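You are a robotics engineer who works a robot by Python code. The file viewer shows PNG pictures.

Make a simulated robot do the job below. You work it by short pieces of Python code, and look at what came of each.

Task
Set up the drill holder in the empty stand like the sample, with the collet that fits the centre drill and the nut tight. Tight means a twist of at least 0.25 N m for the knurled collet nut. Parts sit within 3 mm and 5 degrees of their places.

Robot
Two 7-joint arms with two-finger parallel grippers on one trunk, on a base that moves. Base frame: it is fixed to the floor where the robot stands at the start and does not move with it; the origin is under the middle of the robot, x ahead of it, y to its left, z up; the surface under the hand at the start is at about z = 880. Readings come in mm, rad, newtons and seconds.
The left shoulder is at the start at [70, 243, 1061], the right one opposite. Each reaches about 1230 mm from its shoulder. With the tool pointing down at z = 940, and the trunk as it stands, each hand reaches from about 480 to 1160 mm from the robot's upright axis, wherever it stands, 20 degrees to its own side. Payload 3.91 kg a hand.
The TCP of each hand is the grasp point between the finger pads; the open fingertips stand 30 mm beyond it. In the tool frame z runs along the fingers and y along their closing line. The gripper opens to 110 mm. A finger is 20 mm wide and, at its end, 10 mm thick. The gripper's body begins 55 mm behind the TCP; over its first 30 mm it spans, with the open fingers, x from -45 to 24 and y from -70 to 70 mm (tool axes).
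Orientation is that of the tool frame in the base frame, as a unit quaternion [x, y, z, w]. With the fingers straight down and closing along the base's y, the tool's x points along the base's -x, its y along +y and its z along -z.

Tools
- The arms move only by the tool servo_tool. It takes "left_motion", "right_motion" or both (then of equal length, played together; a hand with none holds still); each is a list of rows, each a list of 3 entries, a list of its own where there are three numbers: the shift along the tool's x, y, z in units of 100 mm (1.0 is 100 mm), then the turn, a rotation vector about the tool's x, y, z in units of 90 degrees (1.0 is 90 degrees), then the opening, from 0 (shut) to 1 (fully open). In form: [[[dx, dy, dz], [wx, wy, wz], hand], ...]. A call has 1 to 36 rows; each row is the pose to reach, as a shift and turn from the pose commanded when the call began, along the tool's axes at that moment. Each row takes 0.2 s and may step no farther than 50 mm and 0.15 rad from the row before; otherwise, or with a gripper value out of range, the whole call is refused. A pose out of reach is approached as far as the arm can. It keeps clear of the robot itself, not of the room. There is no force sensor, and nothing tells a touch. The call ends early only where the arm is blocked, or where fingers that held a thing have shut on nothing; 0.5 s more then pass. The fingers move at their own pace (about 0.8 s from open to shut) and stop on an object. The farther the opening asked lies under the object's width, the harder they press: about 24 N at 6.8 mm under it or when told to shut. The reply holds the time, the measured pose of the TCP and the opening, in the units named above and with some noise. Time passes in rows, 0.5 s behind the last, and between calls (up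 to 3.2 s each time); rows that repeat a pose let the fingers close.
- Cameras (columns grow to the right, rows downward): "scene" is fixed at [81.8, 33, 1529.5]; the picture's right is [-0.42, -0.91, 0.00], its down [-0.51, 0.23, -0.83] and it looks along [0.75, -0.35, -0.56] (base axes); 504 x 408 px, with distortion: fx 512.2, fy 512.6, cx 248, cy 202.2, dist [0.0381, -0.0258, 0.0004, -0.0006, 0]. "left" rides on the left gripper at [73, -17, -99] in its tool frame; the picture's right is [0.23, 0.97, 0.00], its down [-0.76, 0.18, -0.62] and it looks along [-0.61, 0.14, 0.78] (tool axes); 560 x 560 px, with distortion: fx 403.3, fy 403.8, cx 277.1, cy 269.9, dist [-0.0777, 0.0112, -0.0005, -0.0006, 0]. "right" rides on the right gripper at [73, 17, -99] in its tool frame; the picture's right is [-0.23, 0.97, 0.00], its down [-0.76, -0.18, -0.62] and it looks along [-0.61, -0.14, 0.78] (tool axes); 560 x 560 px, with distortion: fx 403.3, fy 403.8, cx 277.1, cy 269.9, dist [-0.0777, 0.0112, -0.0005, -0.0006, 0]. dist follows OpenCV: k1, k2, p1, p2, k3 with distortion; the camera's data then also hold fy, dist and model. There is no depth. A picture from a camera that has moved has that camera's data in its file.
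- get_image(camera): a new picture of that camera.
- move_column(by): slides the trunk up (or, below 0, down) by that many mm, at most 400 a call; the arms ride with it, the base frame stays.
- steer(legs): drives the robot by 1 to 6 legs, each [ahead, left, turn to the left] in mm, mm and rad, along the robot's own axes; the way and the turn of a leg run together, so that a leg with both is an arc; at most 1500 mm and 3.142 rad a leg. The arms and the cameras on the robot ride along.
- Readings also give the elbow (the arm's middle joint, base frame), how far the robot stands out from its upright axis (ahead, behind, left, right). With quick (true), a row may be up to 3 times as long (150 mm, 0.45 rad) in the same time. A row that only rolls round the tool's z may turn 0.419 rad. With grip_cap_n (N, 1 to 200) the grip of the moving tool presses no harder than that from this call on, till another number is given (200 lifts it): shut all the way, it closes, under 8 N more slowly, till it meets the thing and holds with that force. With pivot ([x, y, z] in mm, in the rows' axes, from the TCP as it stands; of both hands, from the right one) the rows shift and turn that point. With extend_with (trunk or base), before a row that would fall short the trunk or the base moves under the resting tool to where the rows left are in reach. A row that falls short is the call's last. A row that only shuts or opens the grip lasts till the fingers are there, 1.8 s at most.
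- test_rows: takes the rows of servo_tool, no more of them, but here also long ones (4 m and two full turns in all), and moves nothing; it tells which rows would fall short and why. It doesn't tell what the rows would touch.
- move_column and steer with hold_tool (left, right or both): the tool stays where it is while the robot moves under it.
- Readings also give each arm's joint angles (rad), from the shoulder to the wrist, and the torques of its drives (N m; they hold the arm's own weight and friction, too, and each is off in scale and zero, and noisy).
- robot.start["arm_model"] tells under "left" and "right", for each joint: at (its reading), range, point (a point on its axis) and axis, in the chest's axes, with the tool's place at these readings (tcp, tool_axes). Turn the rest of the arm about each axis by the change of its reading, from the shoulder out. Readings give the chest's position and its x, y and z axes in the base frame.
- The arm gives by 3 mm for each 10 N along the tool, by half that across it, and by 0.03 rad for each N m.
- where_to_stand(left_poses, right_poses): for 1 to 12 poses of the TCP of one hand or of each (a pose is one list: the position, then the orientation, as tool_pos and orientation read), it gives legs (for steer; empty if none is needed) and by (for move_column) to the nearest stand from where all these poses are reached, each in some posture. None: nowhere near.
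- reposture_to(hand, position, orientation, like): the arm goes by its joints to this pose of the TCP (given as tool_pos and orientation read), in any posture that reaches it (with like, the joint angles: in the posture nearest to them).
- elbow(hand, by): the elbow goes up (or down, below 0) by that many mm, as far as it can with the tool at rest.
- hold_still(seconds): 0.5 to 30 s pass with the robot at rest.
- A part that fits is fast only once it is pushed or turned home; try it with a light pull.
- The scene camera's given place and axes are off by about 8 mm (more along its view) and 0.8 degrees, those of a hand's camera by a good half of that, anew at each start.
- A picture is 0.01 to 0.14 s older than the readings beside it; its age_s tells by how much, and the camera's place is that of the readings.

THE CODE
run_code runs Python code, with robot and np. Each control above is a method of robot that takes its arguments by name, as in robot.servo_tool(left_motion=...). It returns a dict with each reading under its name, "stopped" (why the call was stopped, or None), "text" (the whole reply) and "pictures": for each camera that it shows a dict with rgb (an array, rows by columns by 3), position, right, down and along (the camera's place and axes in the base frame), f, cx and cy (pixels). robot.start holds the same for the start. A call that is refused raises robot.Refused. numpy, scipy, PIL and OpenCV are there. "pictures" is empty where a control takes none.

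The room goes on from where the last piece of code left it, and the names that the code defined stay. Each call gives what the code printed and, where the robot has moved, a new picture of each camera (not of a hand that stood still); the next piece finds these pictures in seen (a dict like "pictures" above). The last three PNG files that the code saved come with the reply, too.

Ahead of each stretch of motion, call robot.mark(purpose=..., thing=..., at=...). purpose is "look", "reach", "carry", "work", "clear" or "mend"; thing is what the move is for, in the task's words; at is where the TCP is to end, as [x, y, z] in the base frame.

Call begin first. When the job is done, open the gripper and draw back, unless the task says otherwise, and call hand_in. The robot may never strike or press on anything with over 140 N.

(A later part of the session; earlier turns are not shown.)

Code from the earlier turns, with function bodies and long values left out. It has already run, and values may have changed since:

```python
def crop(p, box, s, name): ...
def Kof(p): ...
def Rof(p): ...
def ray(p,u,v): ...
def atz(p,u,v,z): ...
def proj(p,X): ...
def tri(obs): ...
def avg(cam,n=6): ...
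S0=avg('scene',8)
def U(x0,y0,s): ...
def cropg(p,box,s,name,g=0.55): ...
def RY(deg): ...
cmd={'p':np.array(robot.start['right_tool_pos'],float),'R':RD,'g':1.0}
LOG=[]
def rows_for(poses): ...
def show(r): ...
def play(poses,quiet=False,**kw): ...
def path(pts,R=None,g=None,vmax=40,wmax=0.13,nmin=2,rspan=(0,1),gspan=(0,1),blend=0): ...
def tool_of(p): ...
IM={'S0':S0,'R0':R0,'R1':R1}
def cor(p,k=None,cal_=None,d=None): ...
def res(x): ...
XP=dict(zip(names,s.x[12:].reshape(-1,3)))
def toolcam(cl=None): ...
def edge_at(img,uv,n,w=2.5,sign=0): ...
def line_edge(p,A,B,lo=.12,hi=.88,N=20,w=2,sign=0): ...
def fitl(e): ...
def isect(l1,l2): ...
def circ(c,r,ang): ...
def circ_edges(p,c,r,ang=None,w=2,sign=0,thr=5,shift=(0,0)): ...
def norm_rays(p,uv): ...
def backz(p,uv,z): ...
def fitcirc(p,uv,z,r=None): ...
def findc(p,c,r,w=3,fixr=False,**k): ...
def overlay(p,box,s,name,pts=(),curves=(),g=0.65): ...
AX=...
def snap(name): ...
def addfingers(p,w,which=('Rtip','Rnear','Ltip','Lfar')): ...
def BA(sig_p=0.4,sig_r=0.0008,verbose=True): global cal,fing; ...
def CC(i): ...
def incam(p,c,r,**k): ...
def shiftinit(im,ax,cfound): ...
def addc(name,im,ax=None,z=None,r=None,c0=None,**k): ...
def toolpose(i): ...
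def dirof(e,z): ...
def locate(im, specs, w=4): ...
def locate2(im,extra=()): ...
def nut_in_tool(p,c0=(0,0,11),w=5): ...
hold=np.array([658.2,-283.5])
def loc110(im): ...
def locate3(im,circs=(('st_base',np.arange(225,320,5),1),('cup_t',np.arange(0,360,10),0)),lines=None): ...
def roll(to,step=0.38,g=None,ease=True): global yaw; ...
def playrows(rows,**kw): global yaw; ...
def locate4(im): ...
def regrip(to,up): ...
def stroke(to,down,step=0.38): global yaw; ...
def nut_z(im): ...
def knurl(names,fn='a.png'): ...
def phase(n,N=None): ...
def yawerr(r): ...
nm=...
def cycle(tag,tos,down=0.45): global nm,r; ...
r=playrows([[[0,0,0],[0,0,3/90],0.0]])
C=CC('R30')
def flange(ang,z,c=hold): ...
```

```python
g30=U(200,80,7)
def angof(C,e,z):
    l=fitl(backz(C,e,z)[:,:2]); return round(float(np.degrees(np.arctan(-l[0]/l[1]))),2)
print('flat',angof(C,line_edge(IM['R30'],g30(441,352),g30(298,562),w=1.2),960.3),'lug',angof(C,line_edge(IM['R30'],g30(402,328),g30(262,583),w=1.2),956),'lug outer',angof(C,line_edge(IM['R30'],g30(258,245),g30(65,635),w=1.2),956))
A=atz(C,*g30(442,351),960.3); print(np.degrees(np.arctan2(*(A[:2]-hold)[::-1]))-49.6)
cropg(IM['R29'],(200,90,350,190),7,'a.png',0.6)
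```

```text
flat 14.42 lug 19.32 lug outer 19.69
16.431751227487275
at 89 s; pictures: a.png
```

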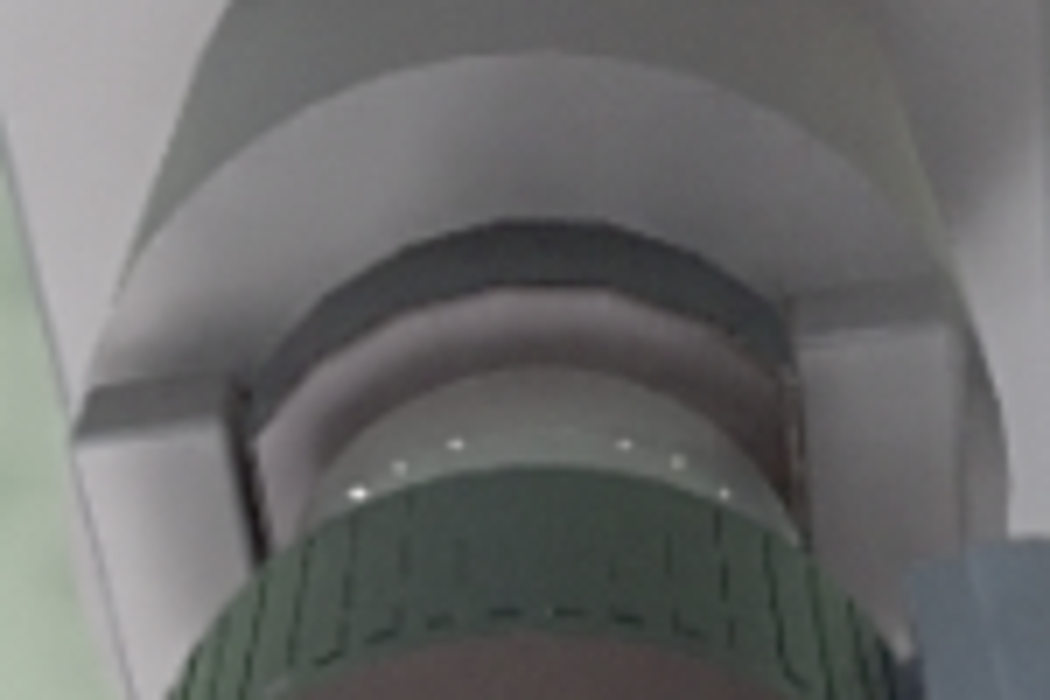

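```python
robot.mark(purpose='work',thing='drill holder',at=[658,-283,1015])
r=playrows([[[0,0,0],[0,0,-2.2/90],0.0],[[0,0,0],[0,0,-4.5/90],0.0]])
snap('R31'); nut_z('R31'); print(phase('R31',48))
overlay(CC('R31'),(200,80,350,190),7,'b.png',[],[flange(19.7,960.3)],g=0.6)
```

```text
t 89.4 stop None pos [658.4, -284.1, 1015.3] err [-0.9   1.1   3.05] roterr [ 0.    0.   -0.17] w 40.5
   q [-0.541, 2.379, 0.569, 2.068, 2.126, -1.157, 2.805] tau [28.88, 26.92, 21.98, -14.37, -0.28, 0.33, 0.2] chest [10.8, -1.2, 1060.7]
   yaw -113.5 [0.349, -5.934]
R31 tcp(cam) [ 657.32 -284.21 1014.77] off [-1.98  0.99  2.52] rot off [ 0.13  0.01 -0.16]
R31 tcp [ 657.75 -283.54 1014.68] off [-1.55  1.66  2.43] [ 0.11  0.08 -0.21] med 0.22
nut top in tool [ 0.27 -0.12  6.56] 16.95 0.05 scaled [ 0.21 -0.14  6.64]
nut [ 657.7  -283.28 1008.03]
(48, -3.24, 0.0217)
at 89 s; pictures: scene, right, b.png
```

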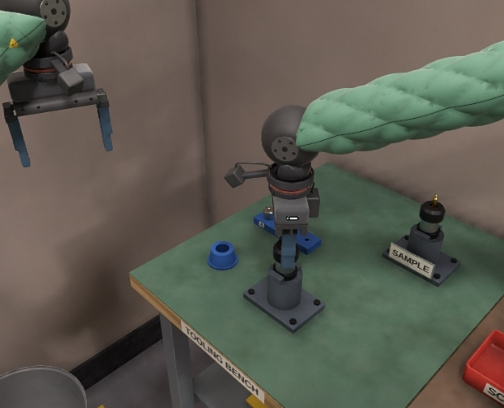

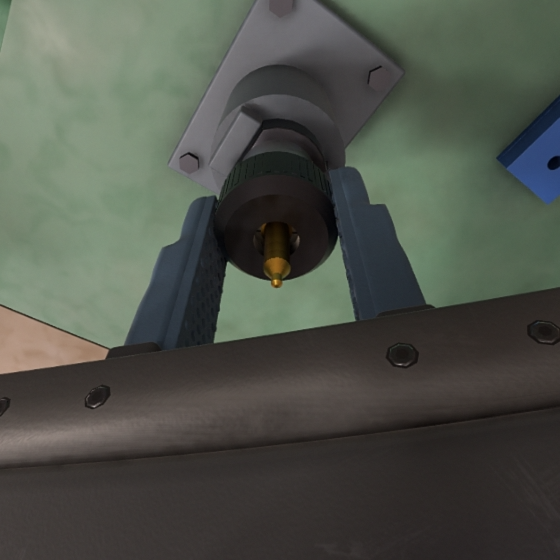

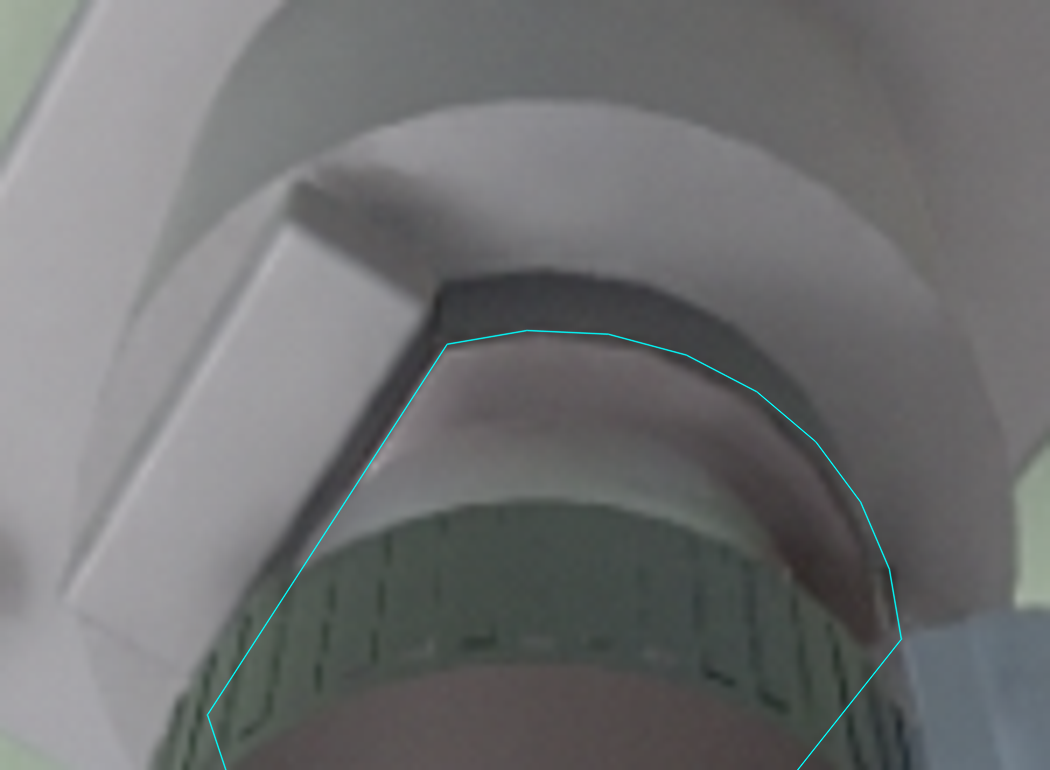

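```python
robot.mark(purpose='clear',thing='knurled collet nut',at=[658,-283,1165])
p=cmd['p'].copy(); ps=[(p,cmd['R'],0.52)]
g0=cmd['g']; cmd['g']=0.52; ps+=path([p+[0,0,150]],g=1.0,vmax=35); cmd['g']=g0
r=play(ps)
R32=snap('R32'); E=locate4('R32')
cropg(R32,(225,30,335,160),7,'a.png',0.65)
cropg(R32['scene'],(240,215,330,335),8,'b.png',0.7)
d=np.abs(R32['scene']['rgb'].astype(int)-S0['rgb'].astype(int)).clip(0,85)*3; crop(d.astype(np.uint8),(120,150,504,408),3,'c.png')
```

```text
t 92.4 stop None pos [659.1, -282.3, 1164.5] err [-0.2   2.9   2.25] roterr [-0.03 -0.16 -0.01] w 110.2
   q [-0.403, 2.396, 0.653, 1.943, 2.288, -1.379, 2.723] tau [26.96, 26.78, 19.66, -14.14, -0.11, -0.13, 0.3] chest [10.5, -2.3, 1060.4]
R32 tcp(cam) [ 657.53 -281.62 1162.74] off [-1.77  3.58  0.49] rot off [-0.07 -0.3  -0.08]
R32 tcp [ 656.79 -281.45 1163.7 ] off [-2.51  3.75  1.45] [-0.06 -0.27 -0.09] med 0.23
at 92 s; pictures: scene, right, a.png, b.png, c.png
```

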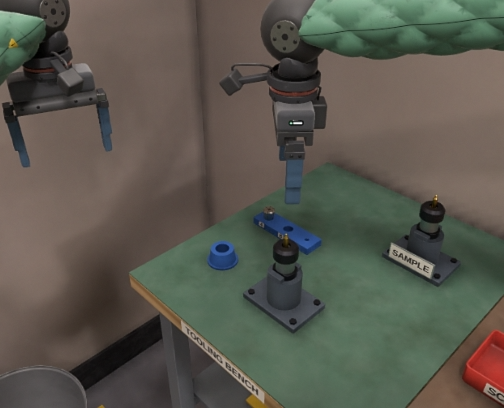

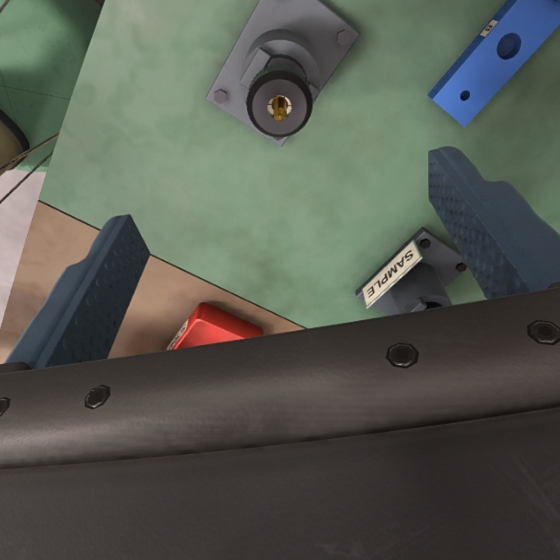

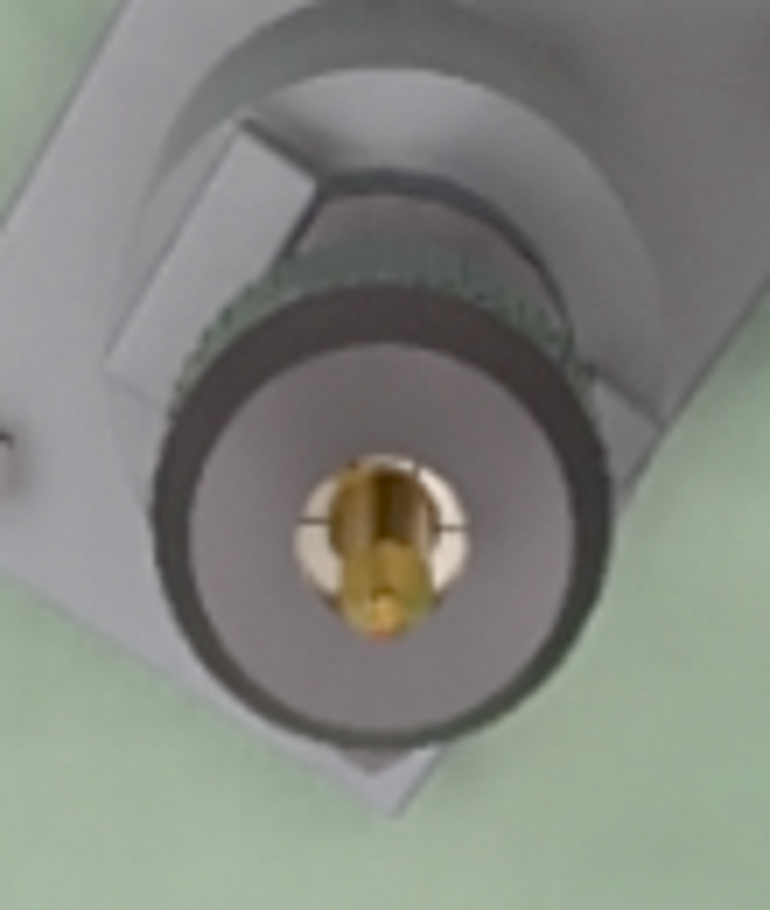

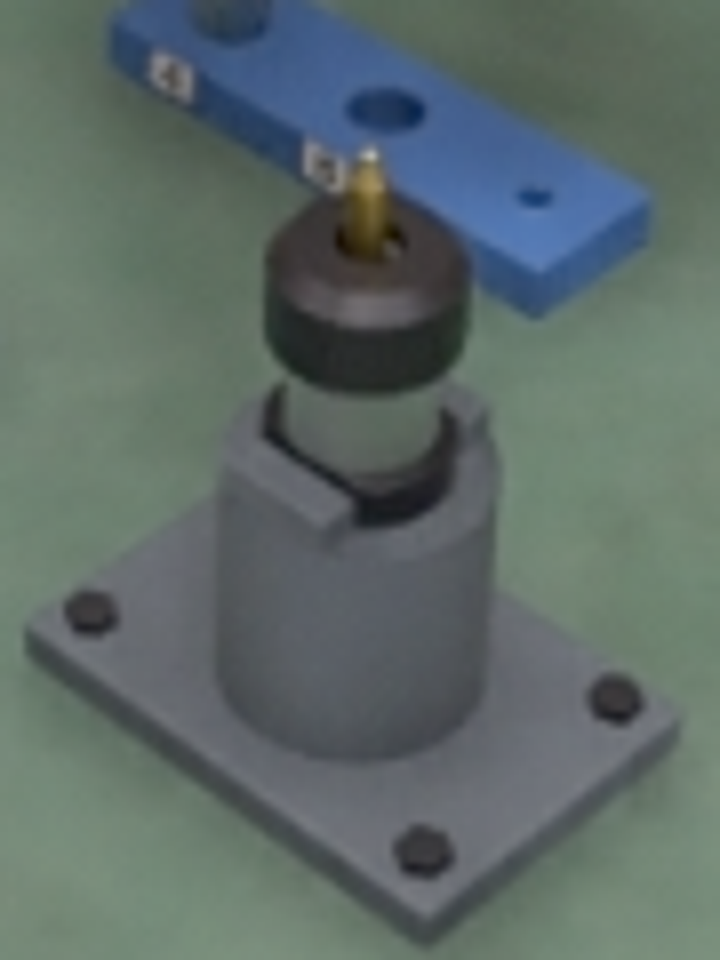

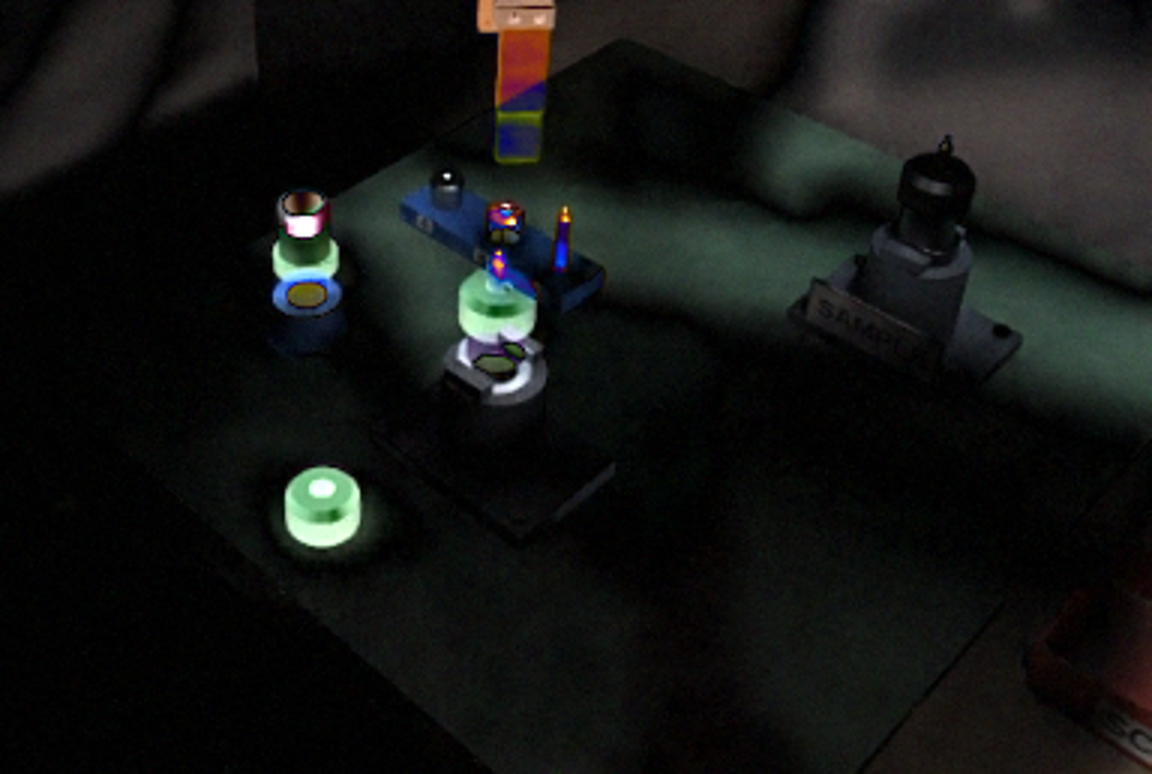

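```python
h32=U(225,30,7); s32=U(240,215,8); Sc=cor(R32['scene']); C=CC('R32')
print('tip',tri([(C,*h32(382,624)),(Sc,*s32(370,148))]),'sample',XP['stip'])
print('nut',tri([(C,*h32(382,544)),(Sc,*s32(369,243))]),'sample',XP['snut'],'stand axis',AX['stand'])
```

```text
tip (array([ 657.7 , -282.34, 1031.44]), [0.17, 0.17]) sample [ 646.24 -574.59 1031.05]
nut (array([ 657.45, -282.86, 1007.33]), [0.11, 0.11]) sample [ 646.26 -574.45 1007.56] stand axis [ 658.03 -283.06]
at 92 s; pictures: none, as the robot has not moved
```

Request:
hand_in()

```text
Handed in.
```

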